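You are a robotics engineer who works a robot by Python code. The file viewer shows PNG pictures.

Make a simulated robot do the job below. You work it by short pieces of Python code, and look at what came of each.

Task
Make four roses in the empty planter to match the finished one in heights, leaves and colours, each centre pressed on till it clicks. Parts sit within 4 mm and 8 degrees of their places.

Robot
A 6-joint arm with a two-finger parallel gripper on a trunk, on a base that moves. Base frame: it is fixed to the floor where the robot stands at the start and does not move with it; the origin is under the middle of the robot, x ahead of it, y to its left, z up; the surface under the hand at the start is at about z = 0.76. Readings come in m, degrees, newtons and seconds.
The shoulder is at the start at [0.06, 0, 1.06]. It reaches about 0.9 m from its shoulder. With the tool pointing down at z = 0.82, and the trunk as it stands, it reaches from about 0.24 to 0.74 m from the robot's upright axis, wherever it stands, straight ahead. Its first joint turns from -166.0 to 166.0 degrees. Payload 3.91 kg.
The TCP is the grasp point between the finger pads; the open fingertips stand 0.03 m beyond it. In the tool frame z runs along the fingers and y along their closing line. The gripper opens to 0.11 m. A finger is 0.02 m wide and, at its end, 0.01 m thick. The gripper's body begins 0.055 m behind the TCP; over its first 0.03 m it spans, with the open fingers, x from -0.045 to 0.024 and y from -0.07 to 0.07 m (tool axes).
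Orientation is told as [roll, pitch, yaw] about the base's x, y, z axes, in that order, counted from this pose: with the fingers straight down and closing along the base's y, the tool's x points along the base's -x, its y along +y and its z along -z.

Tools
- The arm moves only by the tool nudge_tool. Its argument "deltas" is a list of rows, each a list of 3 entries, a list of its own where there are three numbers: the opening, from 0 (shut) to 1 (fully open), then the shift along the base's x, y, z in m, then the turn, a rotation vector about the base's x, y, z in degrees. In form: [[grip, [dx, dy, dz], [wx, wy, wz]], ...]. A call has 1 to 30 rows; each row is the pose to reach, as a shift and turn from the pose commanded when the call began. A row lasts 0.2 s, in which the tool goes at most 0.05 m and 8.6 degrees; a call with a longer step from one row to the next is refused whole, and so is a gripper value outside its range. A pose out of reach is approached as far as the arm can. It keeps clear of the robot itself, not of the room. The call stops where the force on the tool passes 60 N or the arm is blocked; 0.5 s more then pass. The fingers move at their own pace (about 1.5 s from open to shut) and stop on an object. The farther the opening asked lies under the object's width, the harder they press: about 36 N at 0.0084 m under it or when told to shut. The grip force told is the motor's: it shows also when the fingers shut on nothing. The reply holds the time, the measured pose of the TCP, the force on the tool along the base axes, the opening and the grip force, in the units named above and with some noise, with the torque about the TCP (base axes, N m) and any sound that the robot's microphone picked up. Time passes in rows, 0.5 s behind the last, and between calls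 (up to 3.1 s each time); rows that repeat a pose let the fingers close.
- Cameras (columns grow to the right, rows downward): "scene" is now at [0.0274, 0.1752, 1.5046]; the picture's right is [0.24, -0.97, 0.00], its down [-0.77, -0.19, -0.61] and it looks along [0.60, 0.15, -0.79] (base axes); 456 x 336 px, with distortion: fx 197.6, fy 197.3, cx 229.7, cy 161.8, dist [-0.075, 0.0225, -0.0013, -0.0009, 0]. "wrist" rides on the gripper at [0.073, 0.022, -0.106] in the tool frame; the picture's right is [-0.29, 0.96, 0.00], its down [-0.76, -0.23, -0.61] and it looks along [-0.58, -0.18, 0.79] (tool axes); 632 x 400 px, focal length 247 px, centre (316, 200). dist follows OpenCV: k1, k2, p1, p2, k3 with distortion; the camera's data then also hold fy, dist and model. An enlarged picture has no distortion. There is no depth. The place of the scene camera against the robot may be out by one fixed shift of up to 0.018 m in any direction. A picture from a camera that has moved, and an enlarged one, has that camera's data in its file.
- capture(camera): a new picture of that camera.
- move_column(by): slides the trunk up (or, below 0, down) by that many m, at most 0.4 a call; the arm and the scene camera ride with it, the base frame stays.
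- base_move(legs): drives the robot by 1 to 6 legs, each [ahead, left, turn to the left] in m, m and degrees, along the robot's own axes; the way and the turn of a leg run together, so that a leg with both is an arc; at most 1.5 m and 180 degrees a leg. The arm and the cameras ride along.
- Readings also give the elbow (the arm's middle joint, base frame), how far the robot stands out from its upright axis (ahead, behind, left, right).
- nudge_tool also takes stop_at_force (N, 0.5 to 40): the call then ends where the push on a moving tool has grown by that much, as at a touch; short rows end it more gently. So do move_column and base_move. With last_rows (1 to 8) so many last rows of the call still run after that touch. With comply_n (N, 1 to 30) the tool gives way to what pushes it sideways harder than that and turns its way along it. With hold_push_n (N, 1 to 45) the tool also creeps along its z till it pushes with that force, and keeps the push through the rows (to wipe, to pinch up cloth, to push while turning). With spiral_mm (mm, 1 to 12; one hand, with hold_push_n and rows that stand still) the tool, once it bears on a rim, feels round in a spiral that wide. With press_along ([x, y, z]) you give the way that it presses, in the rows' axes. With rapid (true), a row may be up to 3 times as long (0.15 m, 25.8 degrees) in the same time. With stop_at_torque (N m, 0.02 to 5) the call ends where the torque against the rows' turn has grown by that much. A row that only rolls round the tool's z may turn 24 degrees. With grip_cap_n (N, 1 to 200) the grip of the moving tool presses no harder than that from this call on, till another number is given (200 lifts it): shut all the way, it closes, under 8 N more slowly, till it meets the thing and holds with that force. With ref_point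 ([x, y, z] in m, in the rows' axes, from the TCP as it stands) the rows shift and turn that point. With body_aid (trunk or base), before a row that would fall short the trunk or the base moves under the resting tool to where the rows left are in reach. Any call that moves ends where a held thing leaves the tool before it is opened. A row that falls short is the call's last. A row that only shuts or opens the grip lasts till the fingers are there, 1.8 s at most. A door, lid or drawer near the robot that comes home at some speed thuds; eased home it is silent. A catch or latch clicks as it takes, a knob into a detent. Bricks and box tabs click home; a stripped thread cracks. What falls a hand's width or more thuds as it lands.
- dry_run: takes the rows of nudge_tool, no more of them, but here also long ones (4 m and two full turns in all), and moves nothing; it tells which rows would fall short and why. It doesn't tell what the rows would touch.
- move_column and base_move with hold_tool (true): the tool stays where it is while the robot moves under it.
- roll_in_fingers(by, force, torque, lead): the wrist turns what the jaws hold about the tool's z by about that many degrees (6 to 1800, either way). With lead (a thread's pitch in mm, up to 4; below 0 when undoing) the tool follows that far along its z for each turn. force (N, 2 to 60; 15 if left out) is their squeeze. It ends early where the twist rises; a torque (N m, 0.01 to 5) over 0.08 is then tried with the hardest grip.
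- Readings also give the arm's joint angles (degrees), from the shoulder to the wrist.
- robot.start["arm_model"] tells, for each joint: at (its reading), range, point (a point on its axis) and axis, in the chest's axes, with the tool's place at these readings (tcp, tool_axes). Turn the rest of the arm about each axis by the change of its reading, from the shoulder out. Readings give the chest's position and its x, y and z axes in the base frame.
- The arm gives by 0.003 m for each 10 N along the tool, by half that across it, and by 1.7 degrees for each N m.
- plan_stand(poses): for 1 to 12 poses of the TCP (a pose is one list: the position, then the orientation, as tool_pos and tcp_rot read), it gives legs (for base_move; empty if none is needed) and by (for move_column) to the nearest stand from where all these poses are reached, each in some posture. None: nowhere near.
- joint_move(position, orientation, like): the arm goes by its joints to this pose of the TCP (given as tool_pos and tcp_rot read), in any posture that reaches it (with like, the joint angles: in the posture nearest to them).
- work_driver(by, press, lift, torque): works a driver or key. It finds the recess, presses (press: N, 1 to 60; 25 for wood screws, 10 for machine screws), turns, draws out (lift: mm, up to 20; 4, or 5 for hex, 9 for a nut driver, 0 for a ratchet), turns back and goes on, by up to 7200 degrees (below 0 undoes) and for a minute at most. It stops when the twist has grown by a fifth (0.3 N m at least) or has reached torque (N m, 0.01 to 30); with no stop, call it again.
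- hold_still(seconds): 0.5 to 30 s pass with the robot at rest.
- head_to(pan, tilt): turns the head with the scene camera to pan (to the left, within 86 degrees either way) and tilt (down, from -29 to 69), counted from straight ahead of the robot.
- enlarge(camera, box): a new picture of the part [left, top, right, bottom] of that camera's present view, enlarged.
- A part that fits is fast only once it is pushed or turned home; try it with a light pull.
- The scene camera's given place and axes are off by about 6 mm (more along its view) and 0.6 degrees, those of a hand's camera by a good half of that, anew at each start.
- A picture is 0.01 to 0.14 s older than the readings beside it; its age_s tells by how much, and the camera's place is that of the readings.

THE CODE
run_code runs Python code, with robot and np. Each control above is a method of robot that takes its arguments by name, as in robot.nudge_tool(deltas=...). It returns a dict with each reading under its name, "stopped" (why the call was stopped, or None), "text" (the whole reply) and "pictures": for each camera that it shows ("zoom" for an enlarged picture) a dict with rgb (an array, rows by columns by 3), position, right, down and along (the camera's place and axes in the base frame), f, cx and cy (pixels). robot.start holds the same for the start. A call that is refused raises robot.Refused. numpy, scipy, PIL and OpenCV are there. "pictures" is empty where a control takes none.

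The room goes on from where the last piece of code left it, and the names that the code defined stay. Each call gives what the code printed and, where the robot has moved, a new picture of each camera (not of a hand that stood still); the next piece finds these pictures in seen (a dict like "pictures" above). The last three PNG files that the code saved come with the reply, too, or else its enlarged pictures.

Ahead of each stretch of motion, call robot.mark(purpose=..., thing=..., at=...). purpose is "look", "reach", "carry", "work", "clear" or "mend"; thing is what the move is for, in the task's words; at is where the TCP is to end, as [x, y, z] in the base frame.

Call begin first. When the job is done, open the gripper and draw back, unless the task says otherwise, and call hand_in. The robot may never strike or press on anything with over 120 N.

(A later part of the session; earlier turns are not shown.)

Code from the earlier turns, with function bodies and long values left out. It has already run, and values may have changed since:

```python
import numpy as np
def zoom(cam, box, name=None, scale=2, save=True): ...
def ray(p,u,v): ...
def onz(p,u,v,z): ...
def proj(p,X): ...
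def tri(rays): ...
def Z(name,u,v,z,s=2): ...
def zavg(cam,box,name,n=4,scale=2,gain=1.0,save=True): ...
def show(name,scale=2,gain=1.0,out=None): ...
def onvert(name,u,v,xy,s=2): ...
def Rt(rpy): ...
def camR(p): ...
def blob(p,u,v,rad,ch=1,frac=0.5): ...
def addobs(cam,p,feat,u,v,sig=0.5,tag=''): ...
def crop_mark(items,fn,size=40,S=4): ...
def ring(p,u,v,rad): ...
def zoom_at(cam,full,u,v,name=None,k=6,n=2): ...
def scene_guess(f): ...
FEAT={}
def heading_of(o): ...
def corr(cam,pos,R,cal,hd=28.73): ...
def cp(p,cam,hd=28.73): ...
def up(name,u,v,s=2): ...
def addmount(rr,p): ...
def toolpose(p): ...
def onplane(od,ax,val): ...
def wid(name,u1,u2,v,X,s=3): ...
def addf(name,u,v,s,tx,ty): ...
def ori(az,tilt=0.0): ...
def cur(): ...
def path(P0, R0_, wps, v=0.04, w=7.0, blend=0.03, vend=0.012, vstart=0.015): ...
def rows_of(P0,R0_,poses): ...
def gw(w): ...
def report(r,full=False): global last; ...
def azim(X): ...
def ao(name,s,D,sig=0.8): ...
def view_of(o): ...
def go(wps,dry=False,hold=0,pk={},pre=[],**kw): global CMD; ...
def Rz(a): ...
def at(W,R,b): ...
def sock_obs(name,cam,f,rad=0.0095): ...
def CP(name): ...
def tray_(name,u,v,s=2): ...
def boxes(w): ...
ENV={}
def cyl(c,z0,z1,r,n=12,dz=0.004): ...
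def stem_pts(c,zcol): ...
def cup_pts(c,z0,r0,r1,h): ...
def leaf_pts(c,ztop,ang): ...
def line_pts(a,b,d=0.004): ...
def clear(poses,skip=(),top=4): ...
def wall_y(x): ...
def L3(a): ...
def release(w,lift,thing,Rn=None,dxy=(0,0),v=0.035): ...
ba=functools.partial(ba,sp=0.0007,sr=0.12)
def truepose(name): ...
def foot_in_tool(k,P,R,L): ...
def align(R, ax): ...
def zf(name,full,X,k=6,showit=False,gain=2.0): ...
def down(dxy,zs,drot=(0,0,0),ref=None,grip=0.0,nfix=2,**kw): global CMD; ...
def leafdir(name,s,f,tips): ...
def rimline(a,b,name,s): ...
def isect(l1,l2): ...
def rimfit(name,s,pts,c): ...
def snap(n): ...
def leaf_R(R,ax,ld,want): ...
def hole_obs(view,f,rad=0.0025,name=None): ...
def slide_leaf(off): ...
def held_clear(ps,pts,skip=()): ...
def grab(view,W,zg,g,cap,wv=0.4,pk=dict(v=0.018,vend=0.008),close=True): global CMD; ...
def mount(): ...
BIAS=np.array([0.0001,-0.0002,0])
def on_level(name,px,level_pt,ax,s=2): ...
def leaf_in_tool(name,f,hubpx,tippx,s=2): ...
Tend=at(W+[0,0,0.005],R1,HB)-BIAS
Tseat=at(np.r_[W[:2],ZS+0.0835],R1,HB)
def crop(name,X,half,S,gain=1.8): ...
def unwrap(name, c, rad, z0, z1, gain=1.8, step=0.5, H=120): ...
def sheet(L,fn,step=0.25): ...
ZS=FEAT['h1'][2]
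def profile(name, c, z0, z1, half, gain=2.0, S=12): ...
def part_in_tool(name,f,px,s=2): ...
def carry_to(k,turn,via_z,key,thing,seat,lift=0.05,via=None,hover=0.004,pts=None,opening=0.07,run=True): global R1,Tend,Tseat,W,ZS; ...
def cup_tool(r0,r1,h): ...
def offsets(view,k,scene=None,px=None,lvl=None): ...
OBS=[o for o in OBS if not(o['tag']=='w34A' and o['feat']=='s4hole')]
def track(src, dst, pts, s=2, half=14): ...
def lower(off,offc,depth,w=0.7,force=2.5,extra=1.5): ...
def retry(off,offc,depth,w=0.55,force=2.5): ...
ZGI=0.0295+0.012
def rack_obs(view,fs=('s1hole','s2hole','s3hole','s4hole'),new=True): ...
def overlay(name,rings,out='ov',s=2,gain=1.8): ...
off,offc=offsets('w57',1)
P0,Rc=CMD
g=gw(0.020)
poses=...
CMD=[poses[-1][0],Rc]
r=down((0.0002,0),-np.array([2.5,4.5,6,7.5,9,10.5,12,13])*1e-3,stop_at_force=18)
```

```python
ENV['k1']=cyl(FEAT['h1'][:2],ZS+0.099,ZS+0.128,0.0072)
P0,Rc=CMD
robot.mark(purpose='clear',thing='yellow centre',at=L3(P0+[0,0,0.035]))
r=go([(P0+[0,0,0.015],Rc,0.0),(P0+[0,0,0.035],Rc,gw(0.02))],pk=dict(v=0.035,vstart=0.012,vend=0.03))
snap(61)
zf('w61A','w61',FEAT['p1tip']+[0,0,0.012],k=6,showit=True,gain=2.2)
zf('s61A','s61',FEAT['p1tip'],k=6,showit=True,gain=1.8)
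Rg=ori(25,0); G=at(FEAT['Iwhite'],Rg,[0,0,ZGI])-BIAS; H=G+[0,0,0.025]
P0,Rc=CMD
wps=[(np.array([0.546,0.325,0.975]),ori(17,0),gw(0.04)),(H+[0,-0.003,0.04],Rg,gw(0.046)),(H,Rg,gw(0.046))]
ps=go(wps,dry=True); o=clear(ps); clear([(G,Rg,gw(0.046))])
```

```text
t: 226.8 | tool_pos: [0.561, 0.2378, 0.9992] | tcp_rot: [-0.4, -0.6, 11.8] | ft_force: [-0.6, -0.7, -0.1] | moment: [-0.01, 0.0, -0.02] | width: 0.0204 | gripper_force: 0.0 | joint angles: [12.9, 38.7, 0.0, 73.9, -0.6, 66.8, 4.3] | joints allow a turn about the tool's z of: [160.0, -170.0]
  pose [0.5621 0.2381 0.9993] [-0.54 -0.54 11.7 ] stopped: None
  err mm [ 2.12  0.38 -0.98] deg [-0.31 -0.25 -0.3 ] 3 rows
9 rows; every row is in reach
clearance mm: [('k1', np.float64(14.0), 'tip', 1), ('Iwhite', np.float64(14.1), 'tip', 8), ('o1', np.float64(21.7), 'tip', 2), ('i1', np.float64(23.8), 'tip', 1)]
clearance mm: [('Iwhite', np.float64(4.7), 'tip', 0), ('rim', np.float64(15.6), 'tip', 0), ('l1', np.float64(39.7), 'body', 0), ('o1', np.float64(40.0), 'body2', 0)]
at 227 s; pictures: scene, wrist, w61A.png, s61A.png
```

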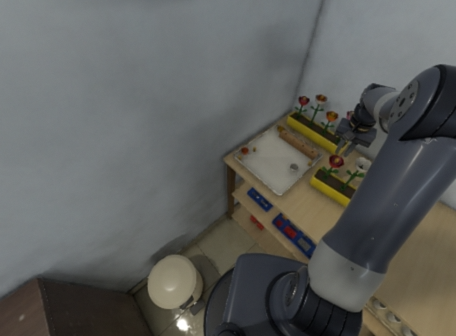

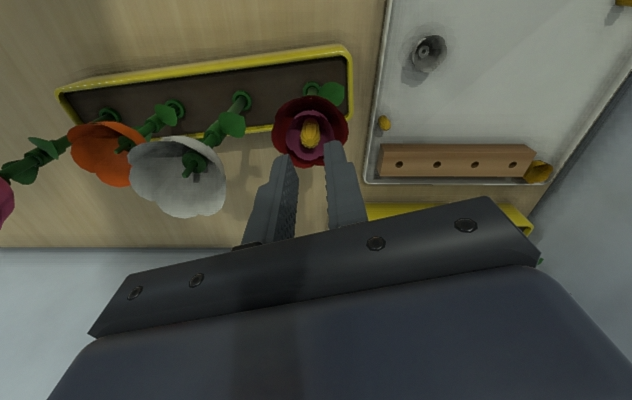

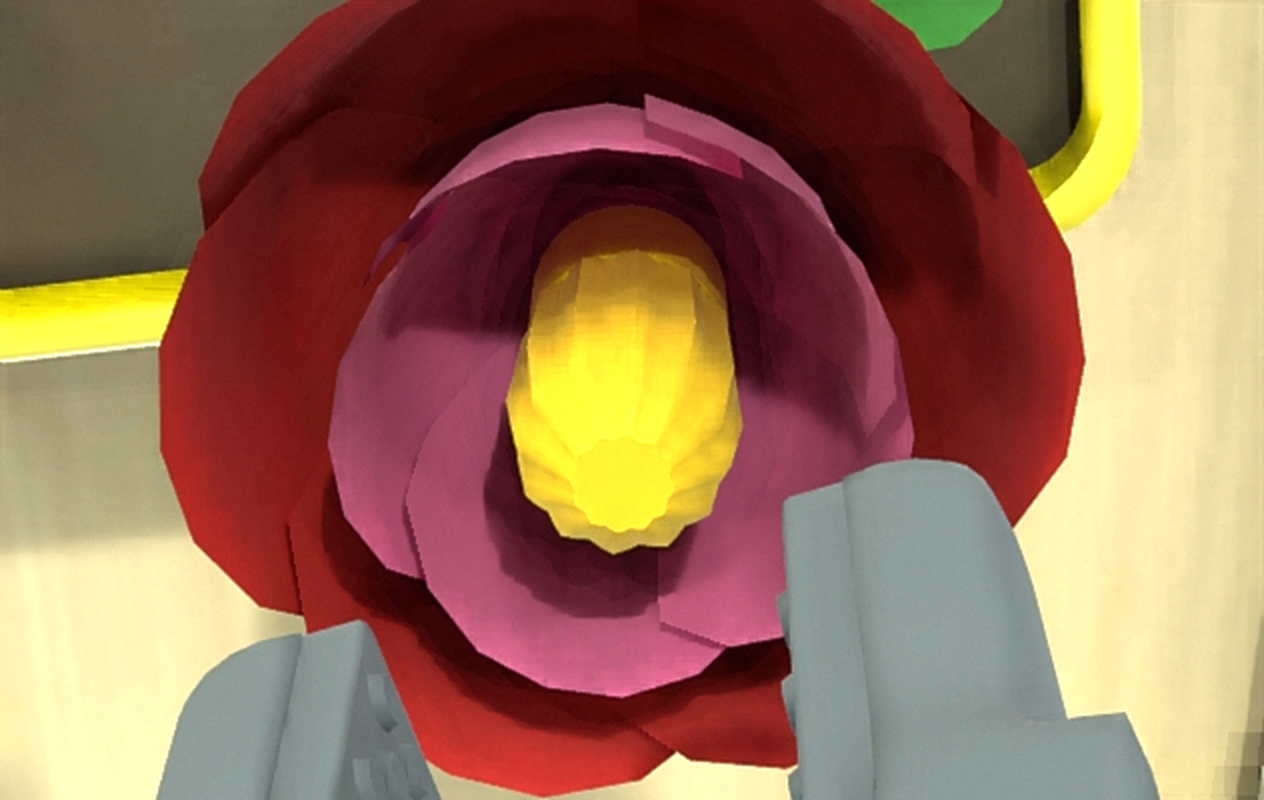

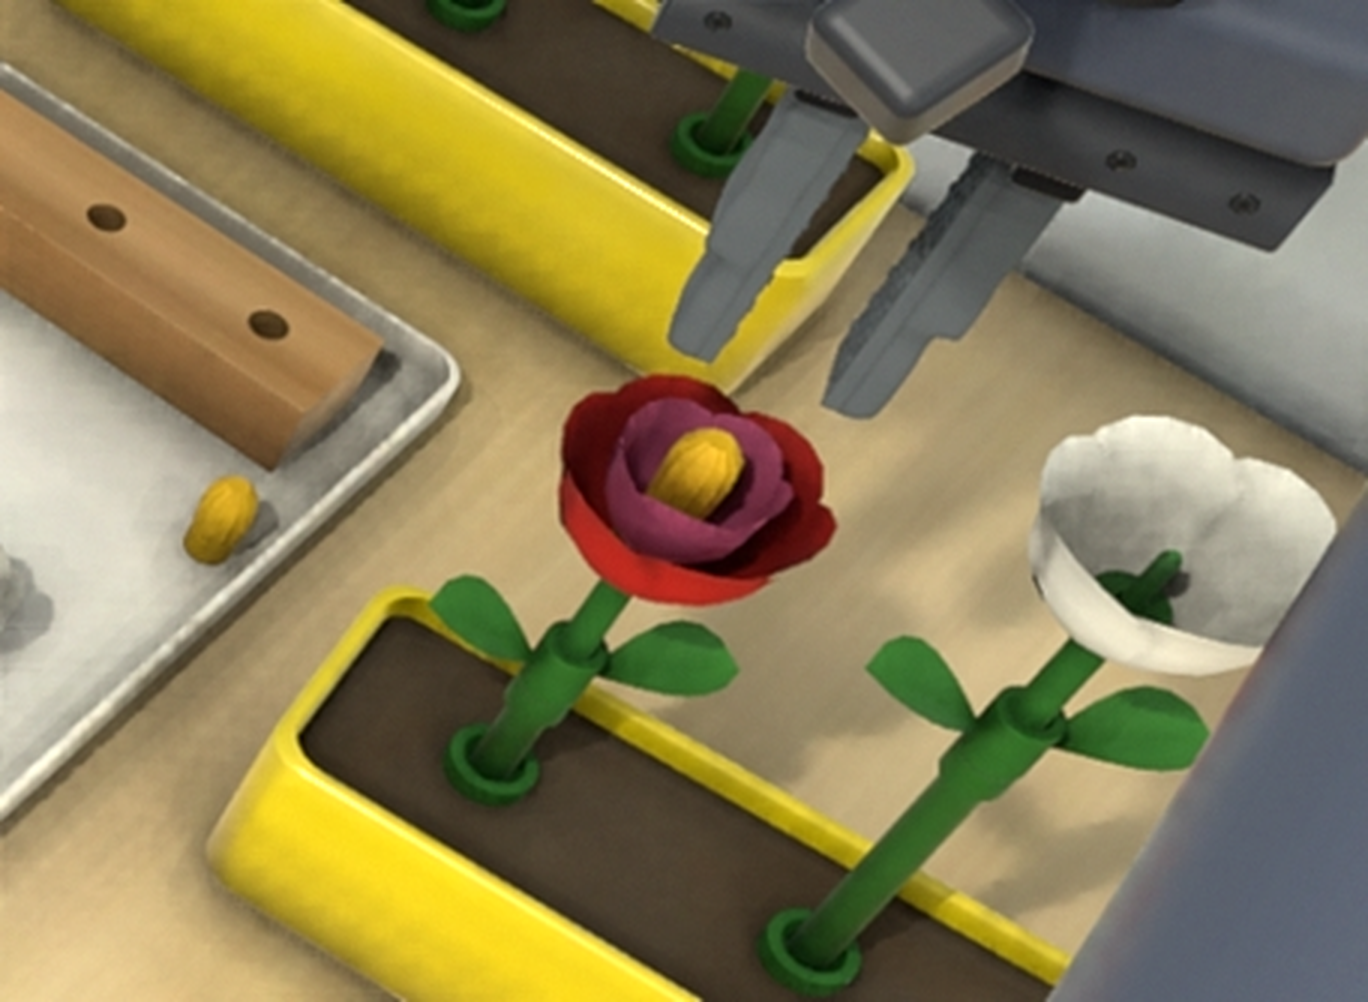

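```python
wps=[(np.array([0.546,0.325,0.99]),ori(17,0),gw(0.04)),(H+[0,-0.003,0.04],Rg,gw(0.046)),(H,Rg,gw(0.046))]
ps=go(wps,dry=True); o=clear(ps)
assert min(v[0] for v in o.values())>0.012
robot.mark(purpose='reach',thing='white inner petals',at=L3(G))
r=go(wps,hold=1)
snap(62)
zf('w62A','w62',FEAT['Iwhite'],k=4,showit=True,gain=1.6)
print((proj(CP('w62A'),FEAT['Iwhite'])[0]*2+0.5).round(1))
```

```text
9 rows; every row is in reach
clearance mm: [('Iwhite', np.float64(14.1), 'tip', 8), ('k1', np.float64(20.9), 'tip', 1), ('i1', np.float64(30.2), 'tip', 1), ('o2', np.float64(31.3), 'finger', 0)]
t: 228.8 | tool_pos: [0.5418, 0.3706, 0.8385] | tcp_rot: [-0.3, -0.1, 24.6] | ft_force: [0.2, -0.1, -0.7] | moment: [-0.01, -0.01, -0.04] | width: 0.0467 | gripper_force: 0.1 | joint angles: [-1.4, 58.1, 0.0, 70.4, -0.3, 51.4, 5.7] | joints allow a turn about the tool's z of: [160.0, -170.0]
  pose [0.5406 0.3725 0.8385] [-0.19  0.01 24.6 ] stopped: None
  err mm [1.36 1.95 0.02] deg [-0.18 -0.08 -0.4 ] 10 rows
[630.  402.4]
at 229 s; pictures: scene, wrist, w62A.png
```

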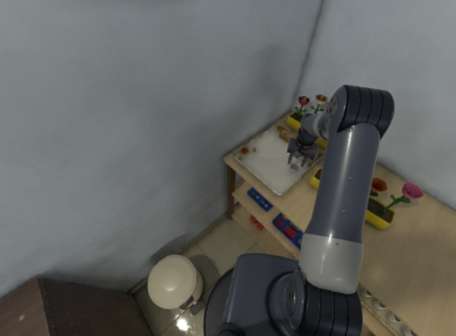

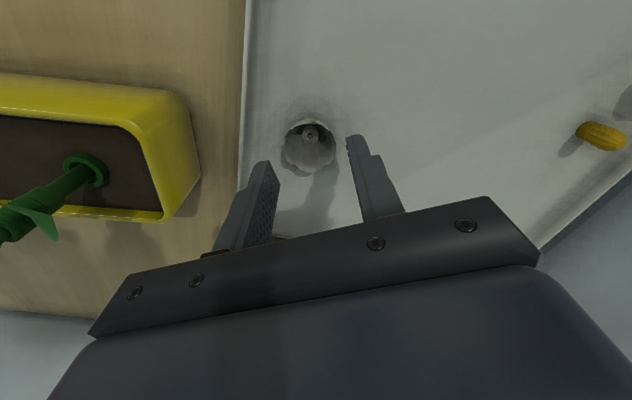

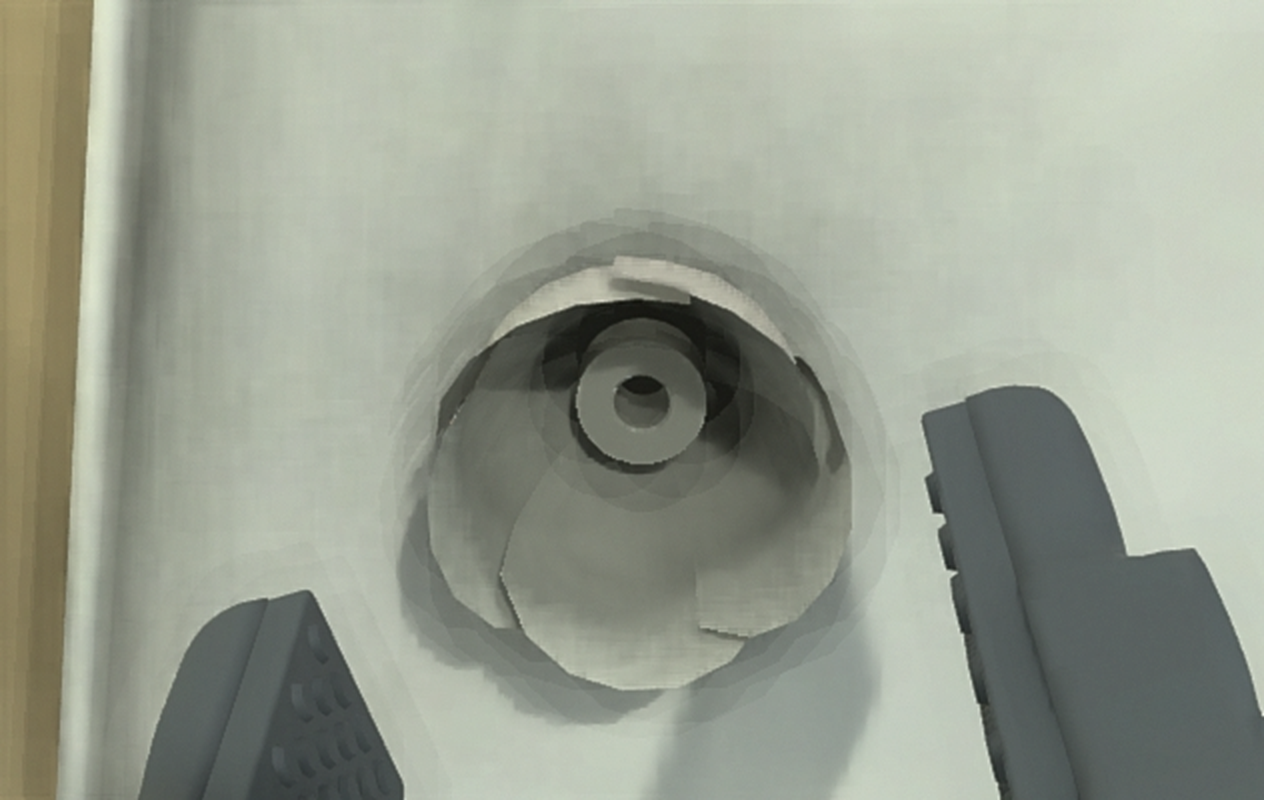

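```python
ao('w62A',2,{'Iwhite':(642,402)},0.8); ba(verbose=False)
r=grab('w62',FEAT['Iwhite'],ZGI,gw(0.043),10,wv=0.45)
snap(63)
zf('w63A','w63',FEAT['Iwhite'],k=4,showit=True,gain=1.6)
```

```text
true-cmd [1.5056 1.0101 0.0497] shift [ -0.702   -0.326  -25.0488]
clearance mm: [('Iwhite', np.float64(3.2), 'tip', 1), ('rim', np.float64(16.4), 'tip', 2), ('l1', np.float64(39.5), 'body', 2), ('o1', np.float64(40.0), 'body2', 0)]
t: 230.8 | tool_pos: [0.5401, 0.3694, 0.8133] | tcp_rot: [-0.2, -0.2, 24.6] | ft_force: [-0.4, -0.7, -1.1] | mean force: [-0.05, 0.23, 0.18] | moment: [-0.03, -0.02, 0.0] | width: 0.036 | gripper_force: 5.9 | joint angles: [-1.4, 60.8, 0.0, 70.5, -0.3, 48.5, 5.7] | joints allow a turn about the tool's z of: [160.0, -170.0]
  pose [0.5401 0.3709 0.8131] [-0.17 -0.16 24.48] stopped: None
  err [ 1.5398  0.6878 -0.3332]
at 231 s; pictures: scene, wrist, w63A.png
```

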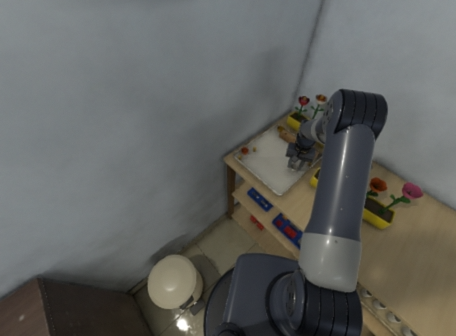

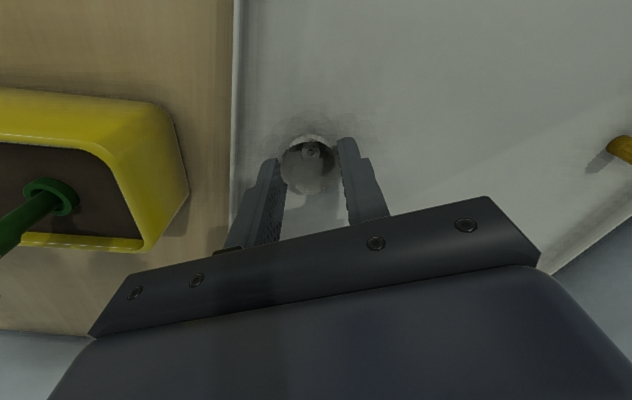

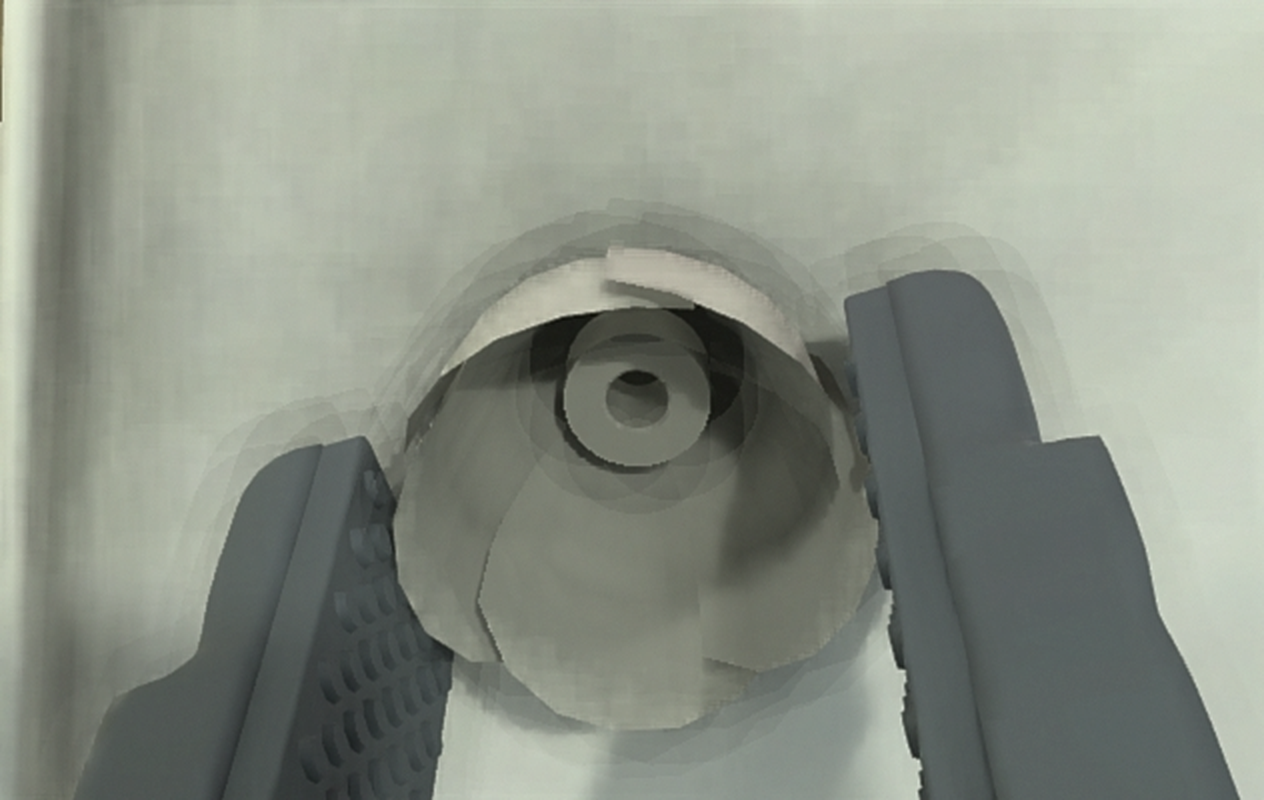

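```python
hub,ax=part_in_tool('w63A','Iwhite',(637,399)); HB=hub-ax*0.0095; HELDW=0.036
carry_to(4,-24,1.03,'Iwhite','white inner petals',seat=0.015,via=[0.48,0.225,0],lift=0.07,pts=cup_tool(0.006,0.0178,0.030),opening=0.042,run=False)
print(Tend,Tseat)
```

```text
in tool [ 1.0592  0.257  41.1407] expected [ 1.0075 -0.0427 41.1417] axis [-0.0028 -0.0029 -1.    ]
17 rows; every row is in reach
clearance mm: [('o4', np.float64(14.8), 'tip', 16), ('o1', np.float64(16.2), 'tip', 5), ('i1', np.float64(27.1), 'tip', 5), ('p4', np.float64(28.3), 'tip', 16)]
clearance mm: [('o4', np.float64(-0.2), 'tip', 0), ('p4', np.float64(20.1), 'tip', 0), ('o3', np.float64(53.3), 'tip', 0), ('l4', np.float64(59.1), 'tip', 0)]
held part clearance mm: [('p4', 3.8), ('o4', 17.0), ('o2', 20.4), ('o1', 30.0)]
[ 0.5668 -0.0021  1.0272] [ 0.5669 -0.0023  1.0122]
at 231 s; pictures: scene, wrist
```

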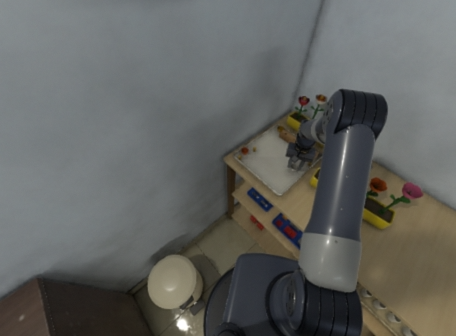

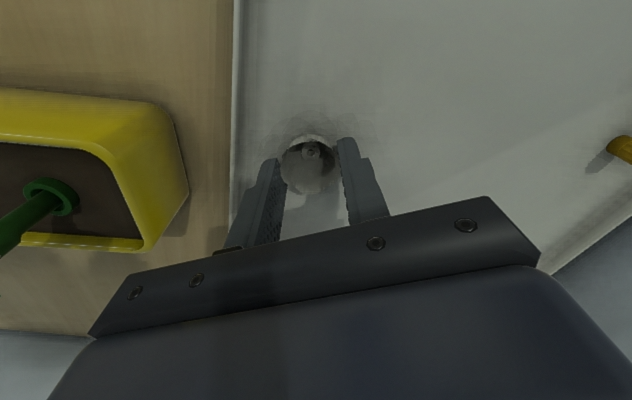

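```python
r=carry_to(4,-24,1.04,'Iwhite','white inner petals',seat=0.015,via=[0.485,0.24,0],lift=0.09,pts=cup_tool(0.006,0.0178,0.030),opening=0.042)
snap(64)
X=np.r_[FEAT['h4'][:2],ZS+0.1375]
zf('w64B','w64',X+[0,0,0.008],k=6,showit=True,gain=2.2)
zf('w64F','w64',(FEAT['h4']+FEAT['h3'])/2,k=4,showit=True,gain=2.2)
zf('s64A','s64',FEAT['p4tip'],k=6,showit=True,gain=1.8)
for f in ['h2','h3','h4']: print(f,(proj(CP('w64F'),FEAT[f])[0]*2+0.5).round(1))
print('outer hub top',(proj(CP('w64B'),X)[0]*2+0.5).round(1))
```

```text
17 rows; every row is in reach
clearance mm: [('o4', np.float64(14.8), 'tip', 16), ('o1', np.float64(25.8), 'tip', 5), ('p4', np.float64(28.3), 'tip', 16), ('rim', np.float64(29.3), 'tip', 0)]
clearance mm: [('o4', np.float64(-0.2), 'tip', 0), ('p4', np.float64(20.1), 'tip', 0), ('o3', np.float64(53.3), 'tip', 0), ('l4', np.float64(59.1), 'tip', 0)]
held part clearance mm: [('p4', 3.8), ('o4', 17.0), ('o2', 19.5), ('o1', 37.7)]
t: 234.7 | tool_pos: [0.5678, -0.0037, 1.0285] | tcp_rot: [-0.5, -0.2, 0.7] | ft_force: [0.2, 0.2, 0.7] | mean force: [0.08, 0.23, -0.12] | moment: [0.0, -0.03, -0.02] | width: 0.036 | gripper_force: 6.2 | joint angles: [40.4, 36.8, 0.0, 72.1, -0.4, 70.7, -12.5] | joints allow a turn about the tool's z of: [180.0, -160.0]
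  pose [ 0.5686 -0.0011  1.027 ] [-0.36 -0.24  0.83] stopped: None
  err mm [ 1.79  0.95 -0.14] deg [-0.19 -0.08 -0.17] 19 rows
h2 [1511.9  105. ]
h3 [912.4 309.5]
h4 [373.9 492.8]
outer hub top [635.8 342.4]
at 235 s; pictures: scene, wrist, w64B.png, w64F.png, s64A.png
```

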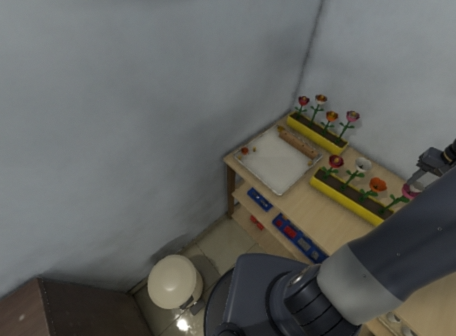

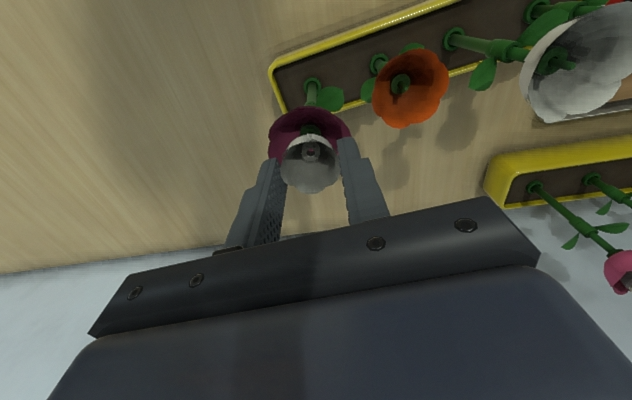

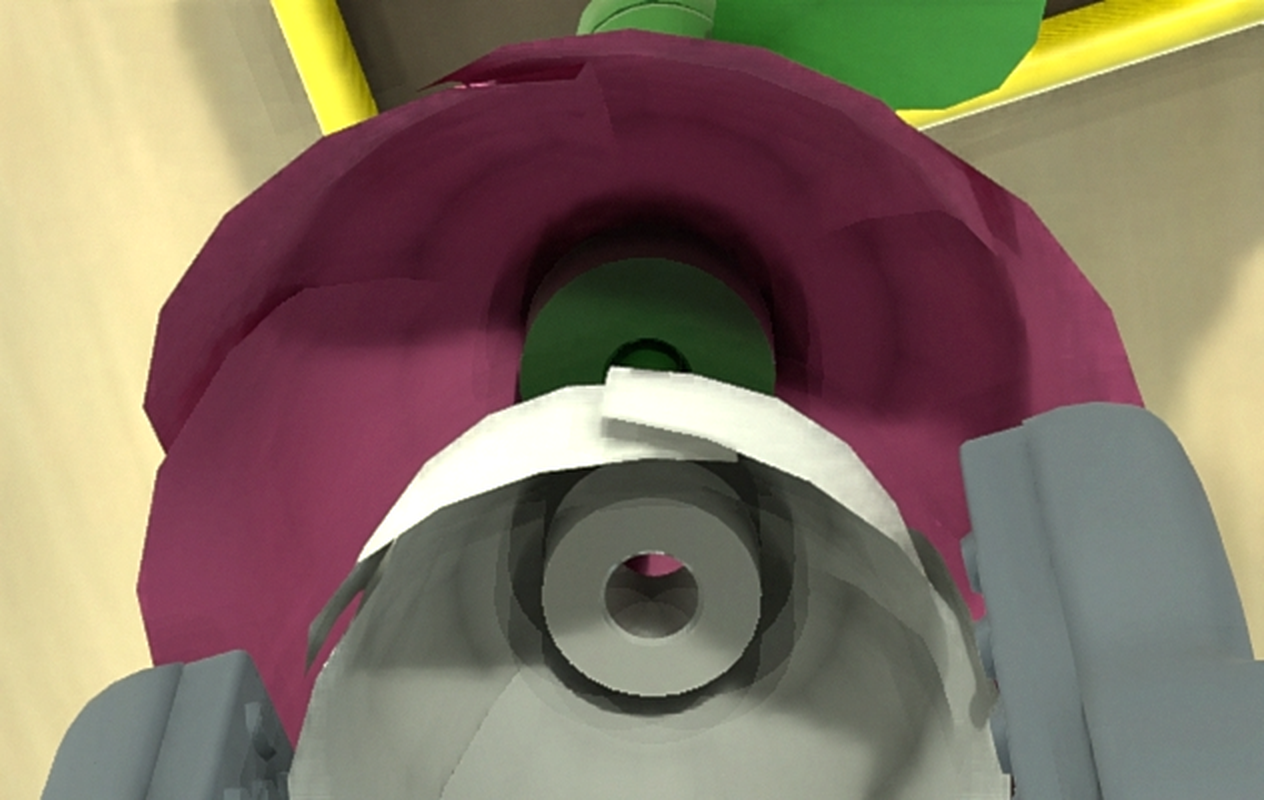

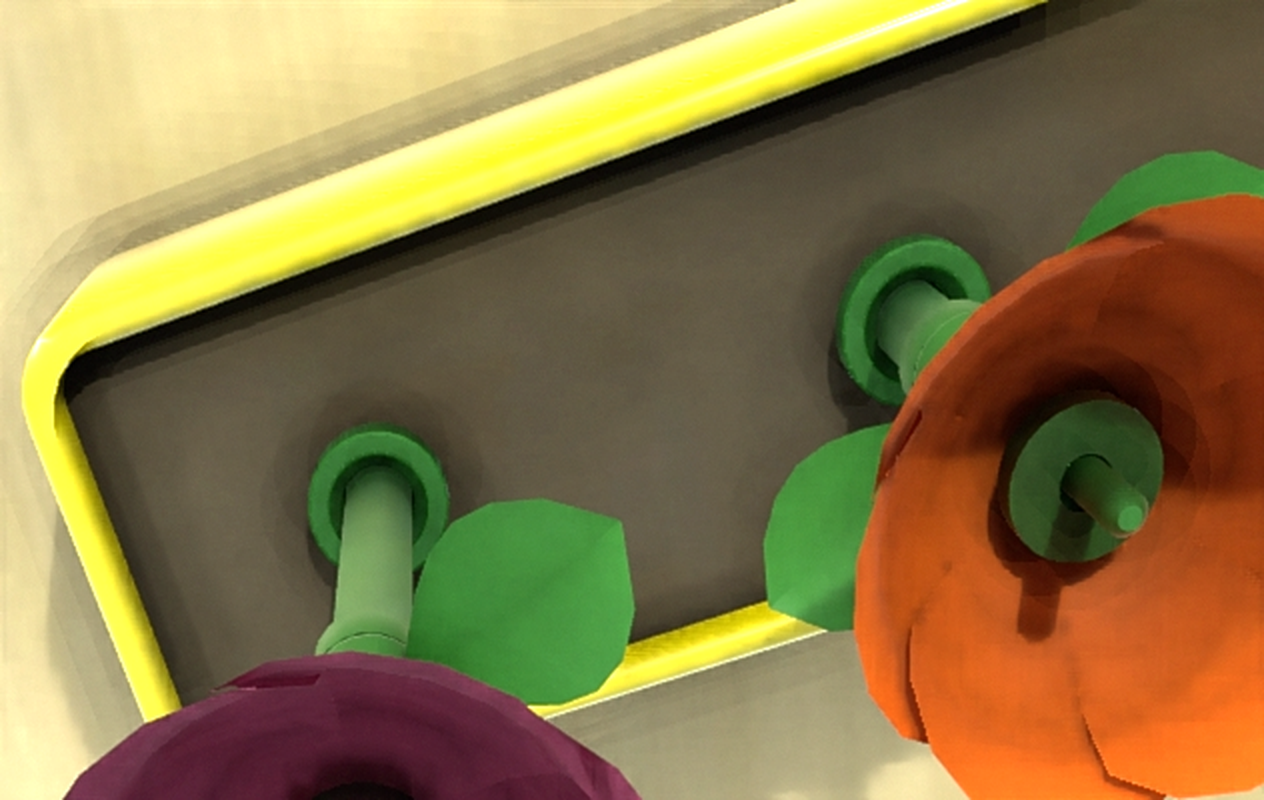

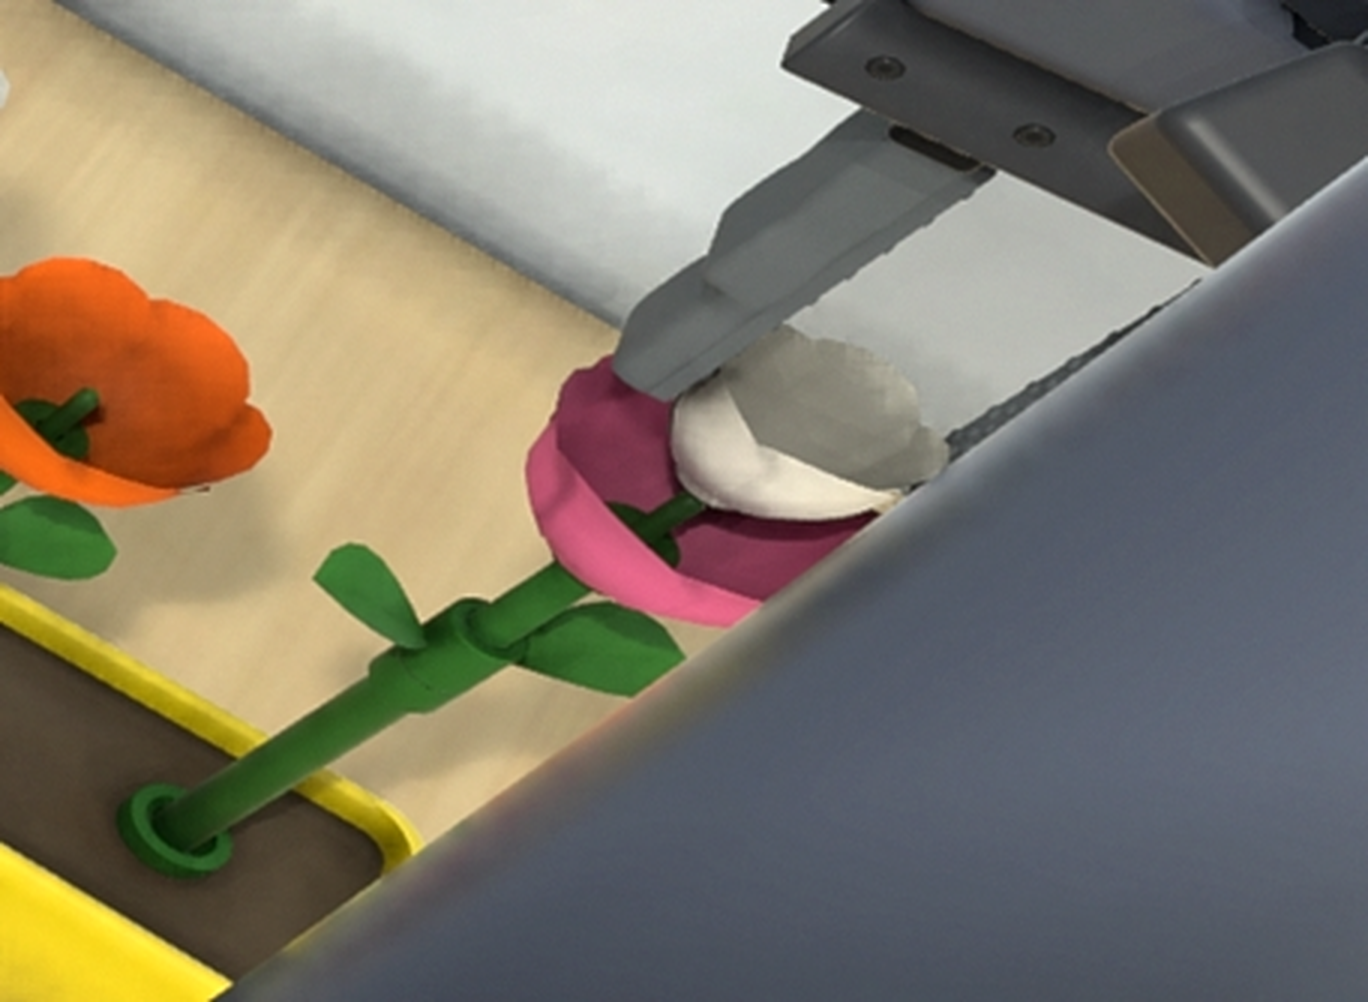

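```python
zf('w64G','w64',FEAT['h2'],k=6,showit=True,gain=2.2)
zf('w64H','w64',FEAT['m4'],k=6,showit=True,gain=2.2)
zf('w64I','w64',FEAT['p2tip'],k=6,showit=True,gain=2.2)
print((proj(CP('w64G'),FEAT['h2'])[0]*2+0.5).round(1),(proj(CP('w64H'),FEAT['m4'])[0]*2+0.5).round(1),(proj(CP('w64I'),FEAT['p2tip'])[0]*2+0.5).round(1))
print('hub now',on_level('w64B',(652,595),hub,ax)*1e3, hub*1e3)
```

```text
[631.7 395.3] [625.9 401.6] [634.  392.7]
hub now [ 1.0449  0.2945 41.1406] [ 1.0592  0.257  41.1407]
at 235 s; pictures: w64G.png, w64H.png, w64I.png
```

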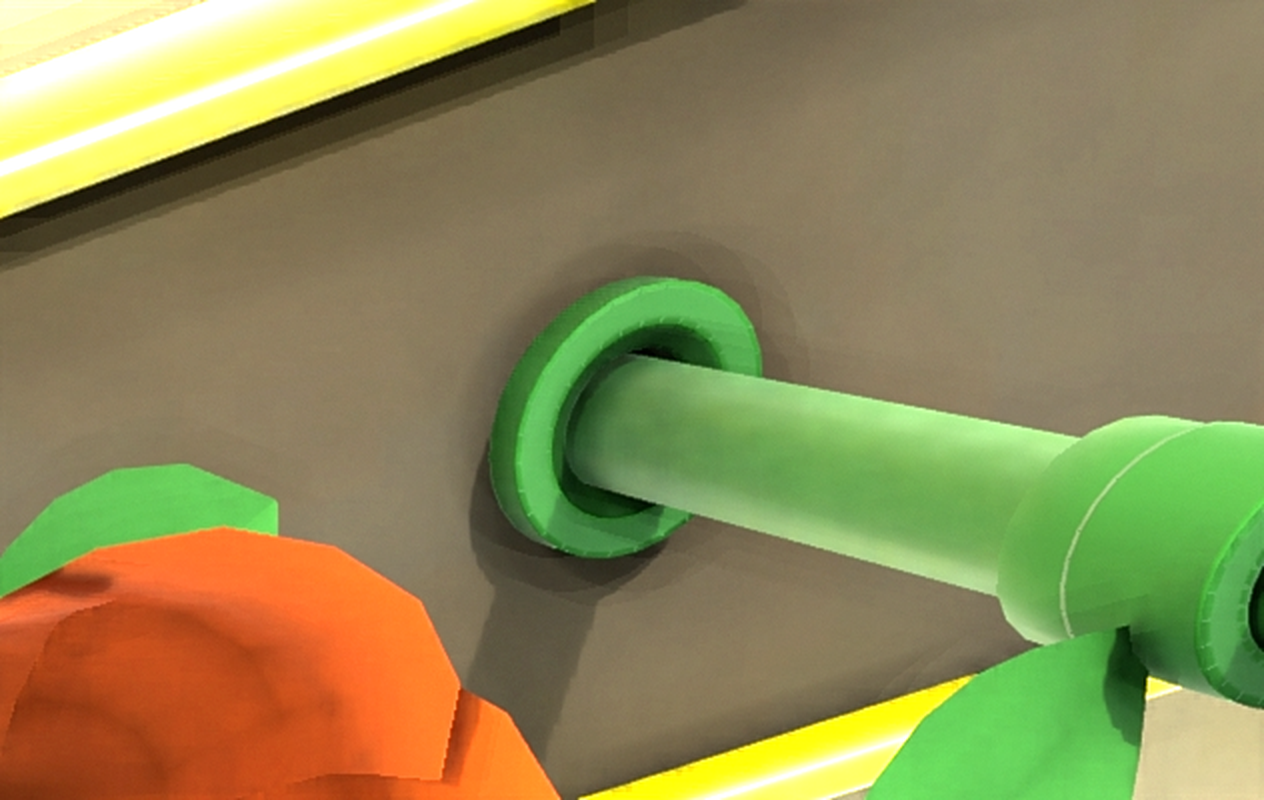

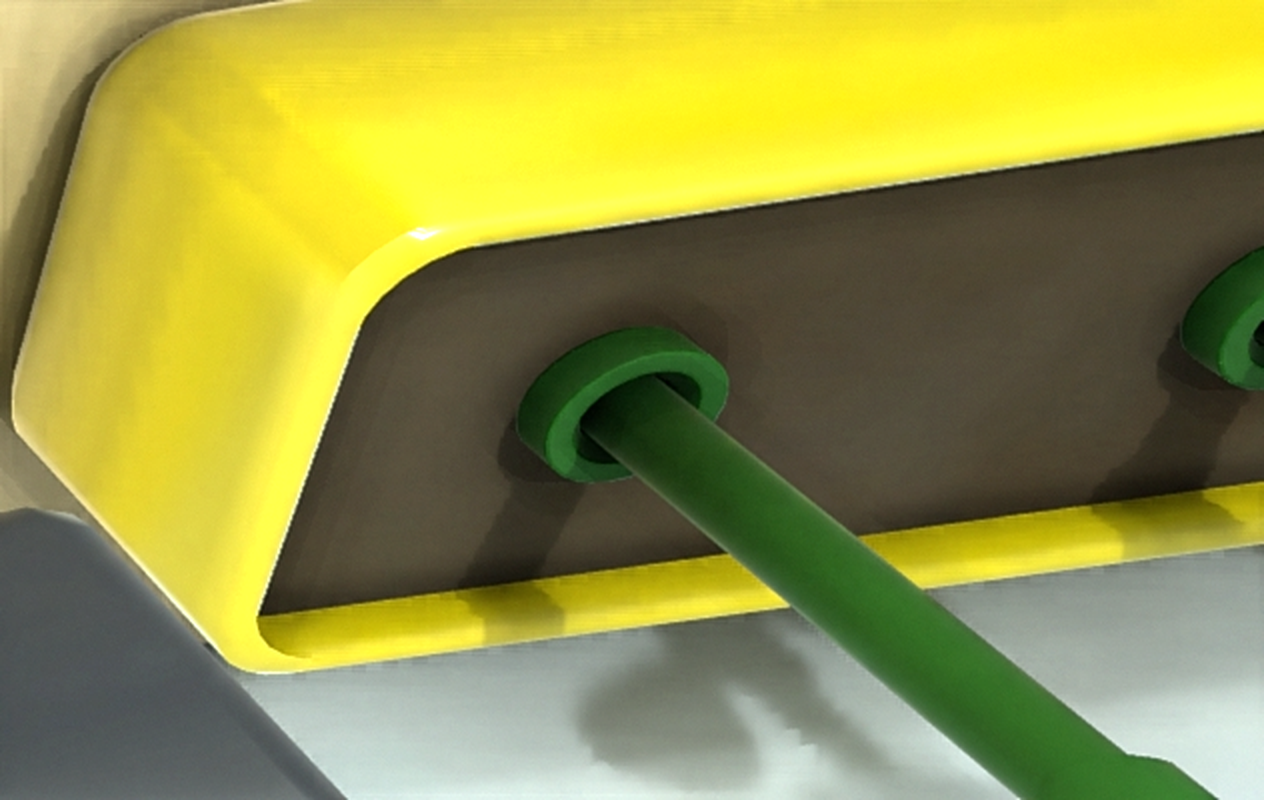

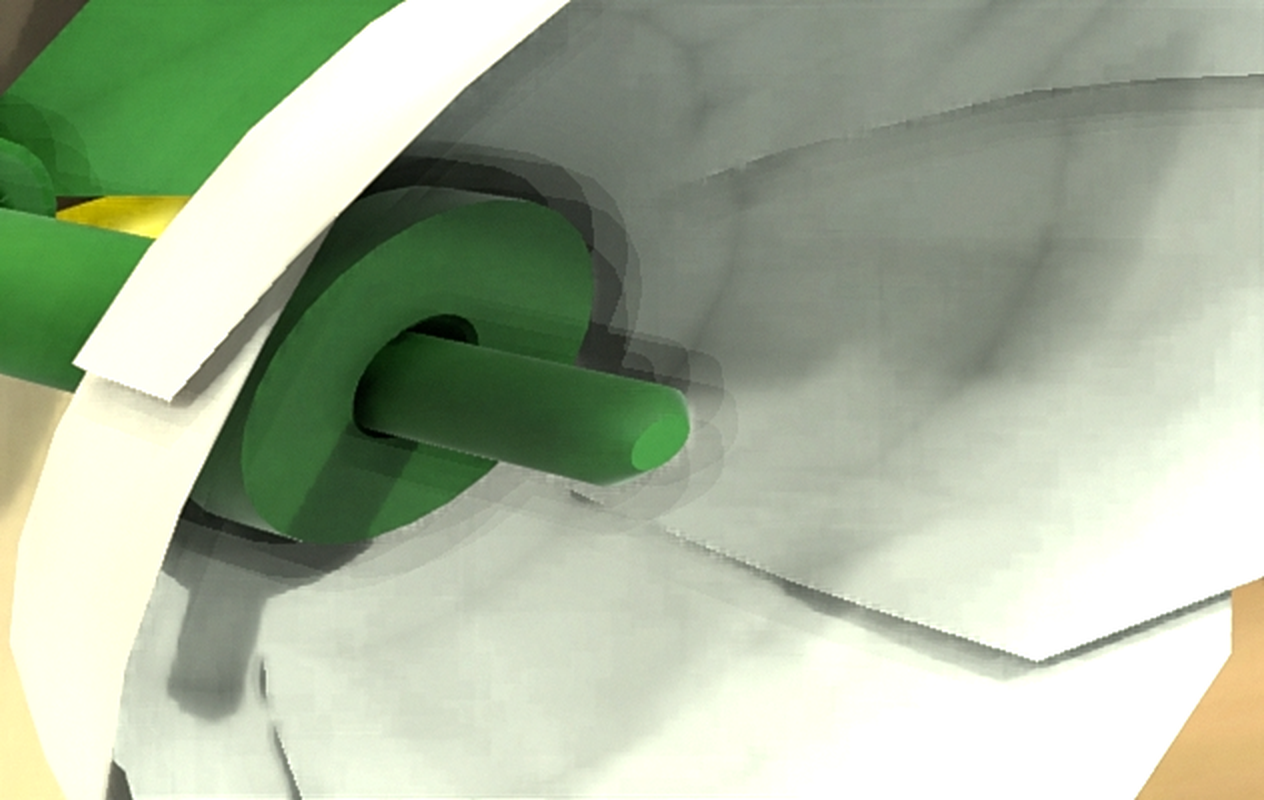

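```python
ao('w64F',2,{'h4':(378,501),'h3':(916,320),'p3tip':(1126,513)},1.0); ao('w64G',2,{'h2':(638,420)},1.2); ao('w64H',2,{'m4':(638,416)},1.2); ao('w64I',2,{'p2tip':(631,435)},1.5)
ba(verbose=False)
off,offc=offsets('w64',4)
for n,f in (('w64F','h4'),('w64F','h3'),('w64F','p3tip'),('w64G','h2'),('w64H','m4'),('w64I','p2tip')): print(f,(proj(CP(n),FEAT[f])[0]*2+0.5).round(1))
print('p2 hub z',(onvert('w64I',416,375,FEAT['p2tip'][:2],2)[0]-ZS)*1e3,'top',(onvert('w64I',659,443,FEAT['p2tip'][:2],2)[0]-ZS)*1e3)
for z in (0.1375,0.1385): print('tip at hub level',Z('w64B',649,384,ZS+z,2))
Pt,Rt_=truepose('w64'); print('HB',Pt+Rt_@HB,[FEAT[f] for f in('h4','p4sh','p4tip')])
```

```text
true-cmd [ 0.65  0.82 -0.75] offset seen [0.56 0.92 3.55] commanded [0.02 0.13 4.3 ]
h4 [379.3 503.6]
h3 [917.4 321.8]
p3tip [1124.2  511.7]
h2 [638.5 417. ]
m4 [635.9 416.6]
p2tip [631.4 434.5]
p2 hub z 138.7611384262417 top 154.8048268592964
tip at hub level [ 0.5673 -0.0023  0.9545]
tip at hub level [ 0.5669 -0.0022  0.9555]
HB [ 0.5665 -0.0014  0.9758] [array([ 0.566 , -0.0022,  0.817 ]), array([ 0.5661, -0.0025,  0.9459]), array([ 0.5658, -0.0022,  0.9702])]
at 235 s; pictures: none, as the robot has not moved
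```

```python
off[0]=0.0001
r=lower(off,offc,11.0,w=0.55,extra=0)
snap(65)
zf('w65B','w65',X+[0,0,0.008],k=6,showit=True,gain=2.2)
```

```text
t: 237.0 | tool_pos: [0.5681, -0.0042, 1.015] | tcp_rot: [-0.5, -0.2, 0.7] | ft_force: [-0.5, -0.5, -0.3] | moment: [0.03, -0.03, -0.01] | width: 0.036 | gripper_force: 5.7 | joint angles: [40.6, 37.8, 0.0, 73.1, -0.4, 68.8, -12.7] | joints allow a turn about the tool's z of: [180.0, -160.0]
  pose [ 0.5686 -0.0035  1.0119] [-0.32 -0.28  0.91] stopped: None
  err mm [ 1.85 -0.8  -0.42] deg [-0.14 -0.12 -0.09] 10 rows
part bottom above socket top, mm 144.19047596222967 [ 0.5678 -0.0035  0.9612]
at 237 s; pictures: scene, wrist, w65B.png
```

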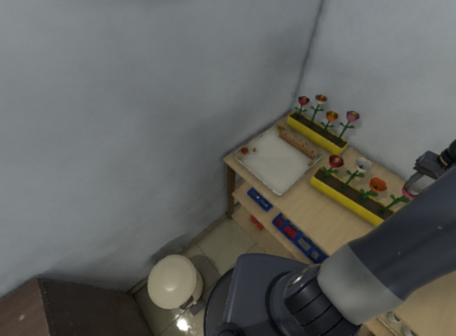

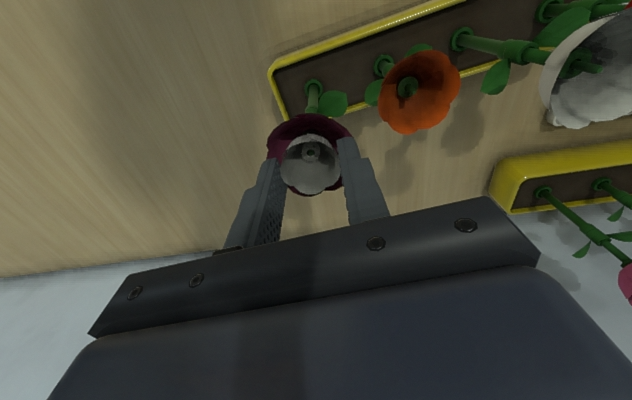

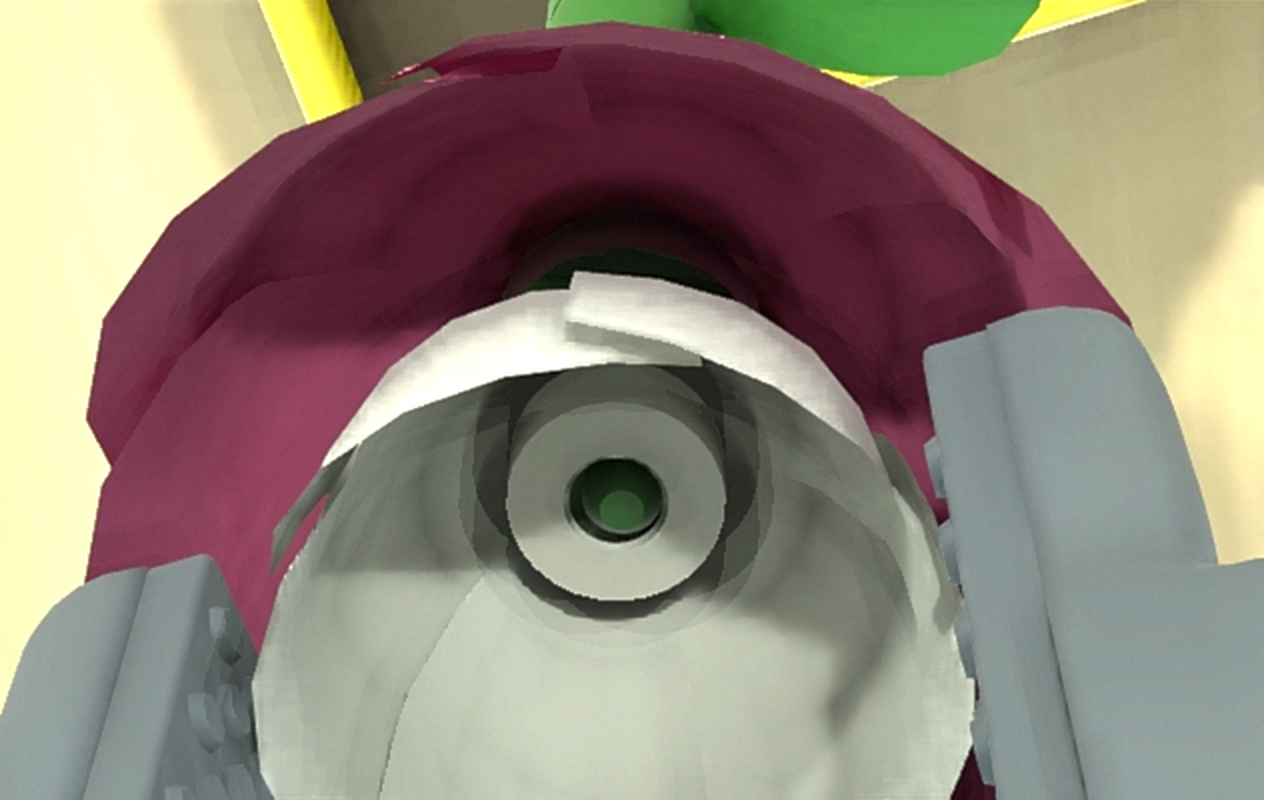

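```python
r=release(0.043,0.03,'white inner petals')
snap(66)
zf('w66B','w66',X+[0,0,0.012],k=6,showit=True,gain=2.2)
zf('w66F','w66',(FEAT['h4']+FEAT['h3'])/2,k=4,showit=True,gain=2.2)
zf('s66A','s66',(FEAT['c1']+FEAT['c2'])/2,k=6,showit=True,gain=1.5)
for f in ['h3','h4','p3tip']: print(f,(proj(CP('w66F'),FEAT[f])[0]*2+0.5).round(1))
for f in ['c1','c2','Iorange']: print(f,(proj(CP('s66A'),FEAT[f])[0]*3+1).round(1))
```

```text
t: 238.5 | tool_pos: [0.5679, -0.0022, 1.0424] | tcp_rot: [-0.5, -0.2, 0.7] | ft_force: [0.5, -0.9, 0.6] | moment: [-0.02, 0.01, 0.01] | width: 0.0431 | gripper_force: 0.1 | joint angles: [40.5, 35.9, 0.0, 70.7, -0.4, 73.1, -12.6] | joints allow a turn about the tool's z of: [180.0, -160.0]
  pose [ 0.5666 -0.0035  1.042 ] [-0.38 -0.16  0.76] stopped: None
  err mm [-0.21 -0.82 -0.34] deg [-0.22 -0.01 -0.24] 4 rows
h3 [894.5 311.4]
h4 [378.6 487.8]
p3tip [1087.3  483.3]
c1 [549.6 587.1]
c2 [817.5 432.7]
Iorange [636.6 530.2]
at 239 s; pictures: scene, wrist, w66B.png, w66F.png, s66A.png
```

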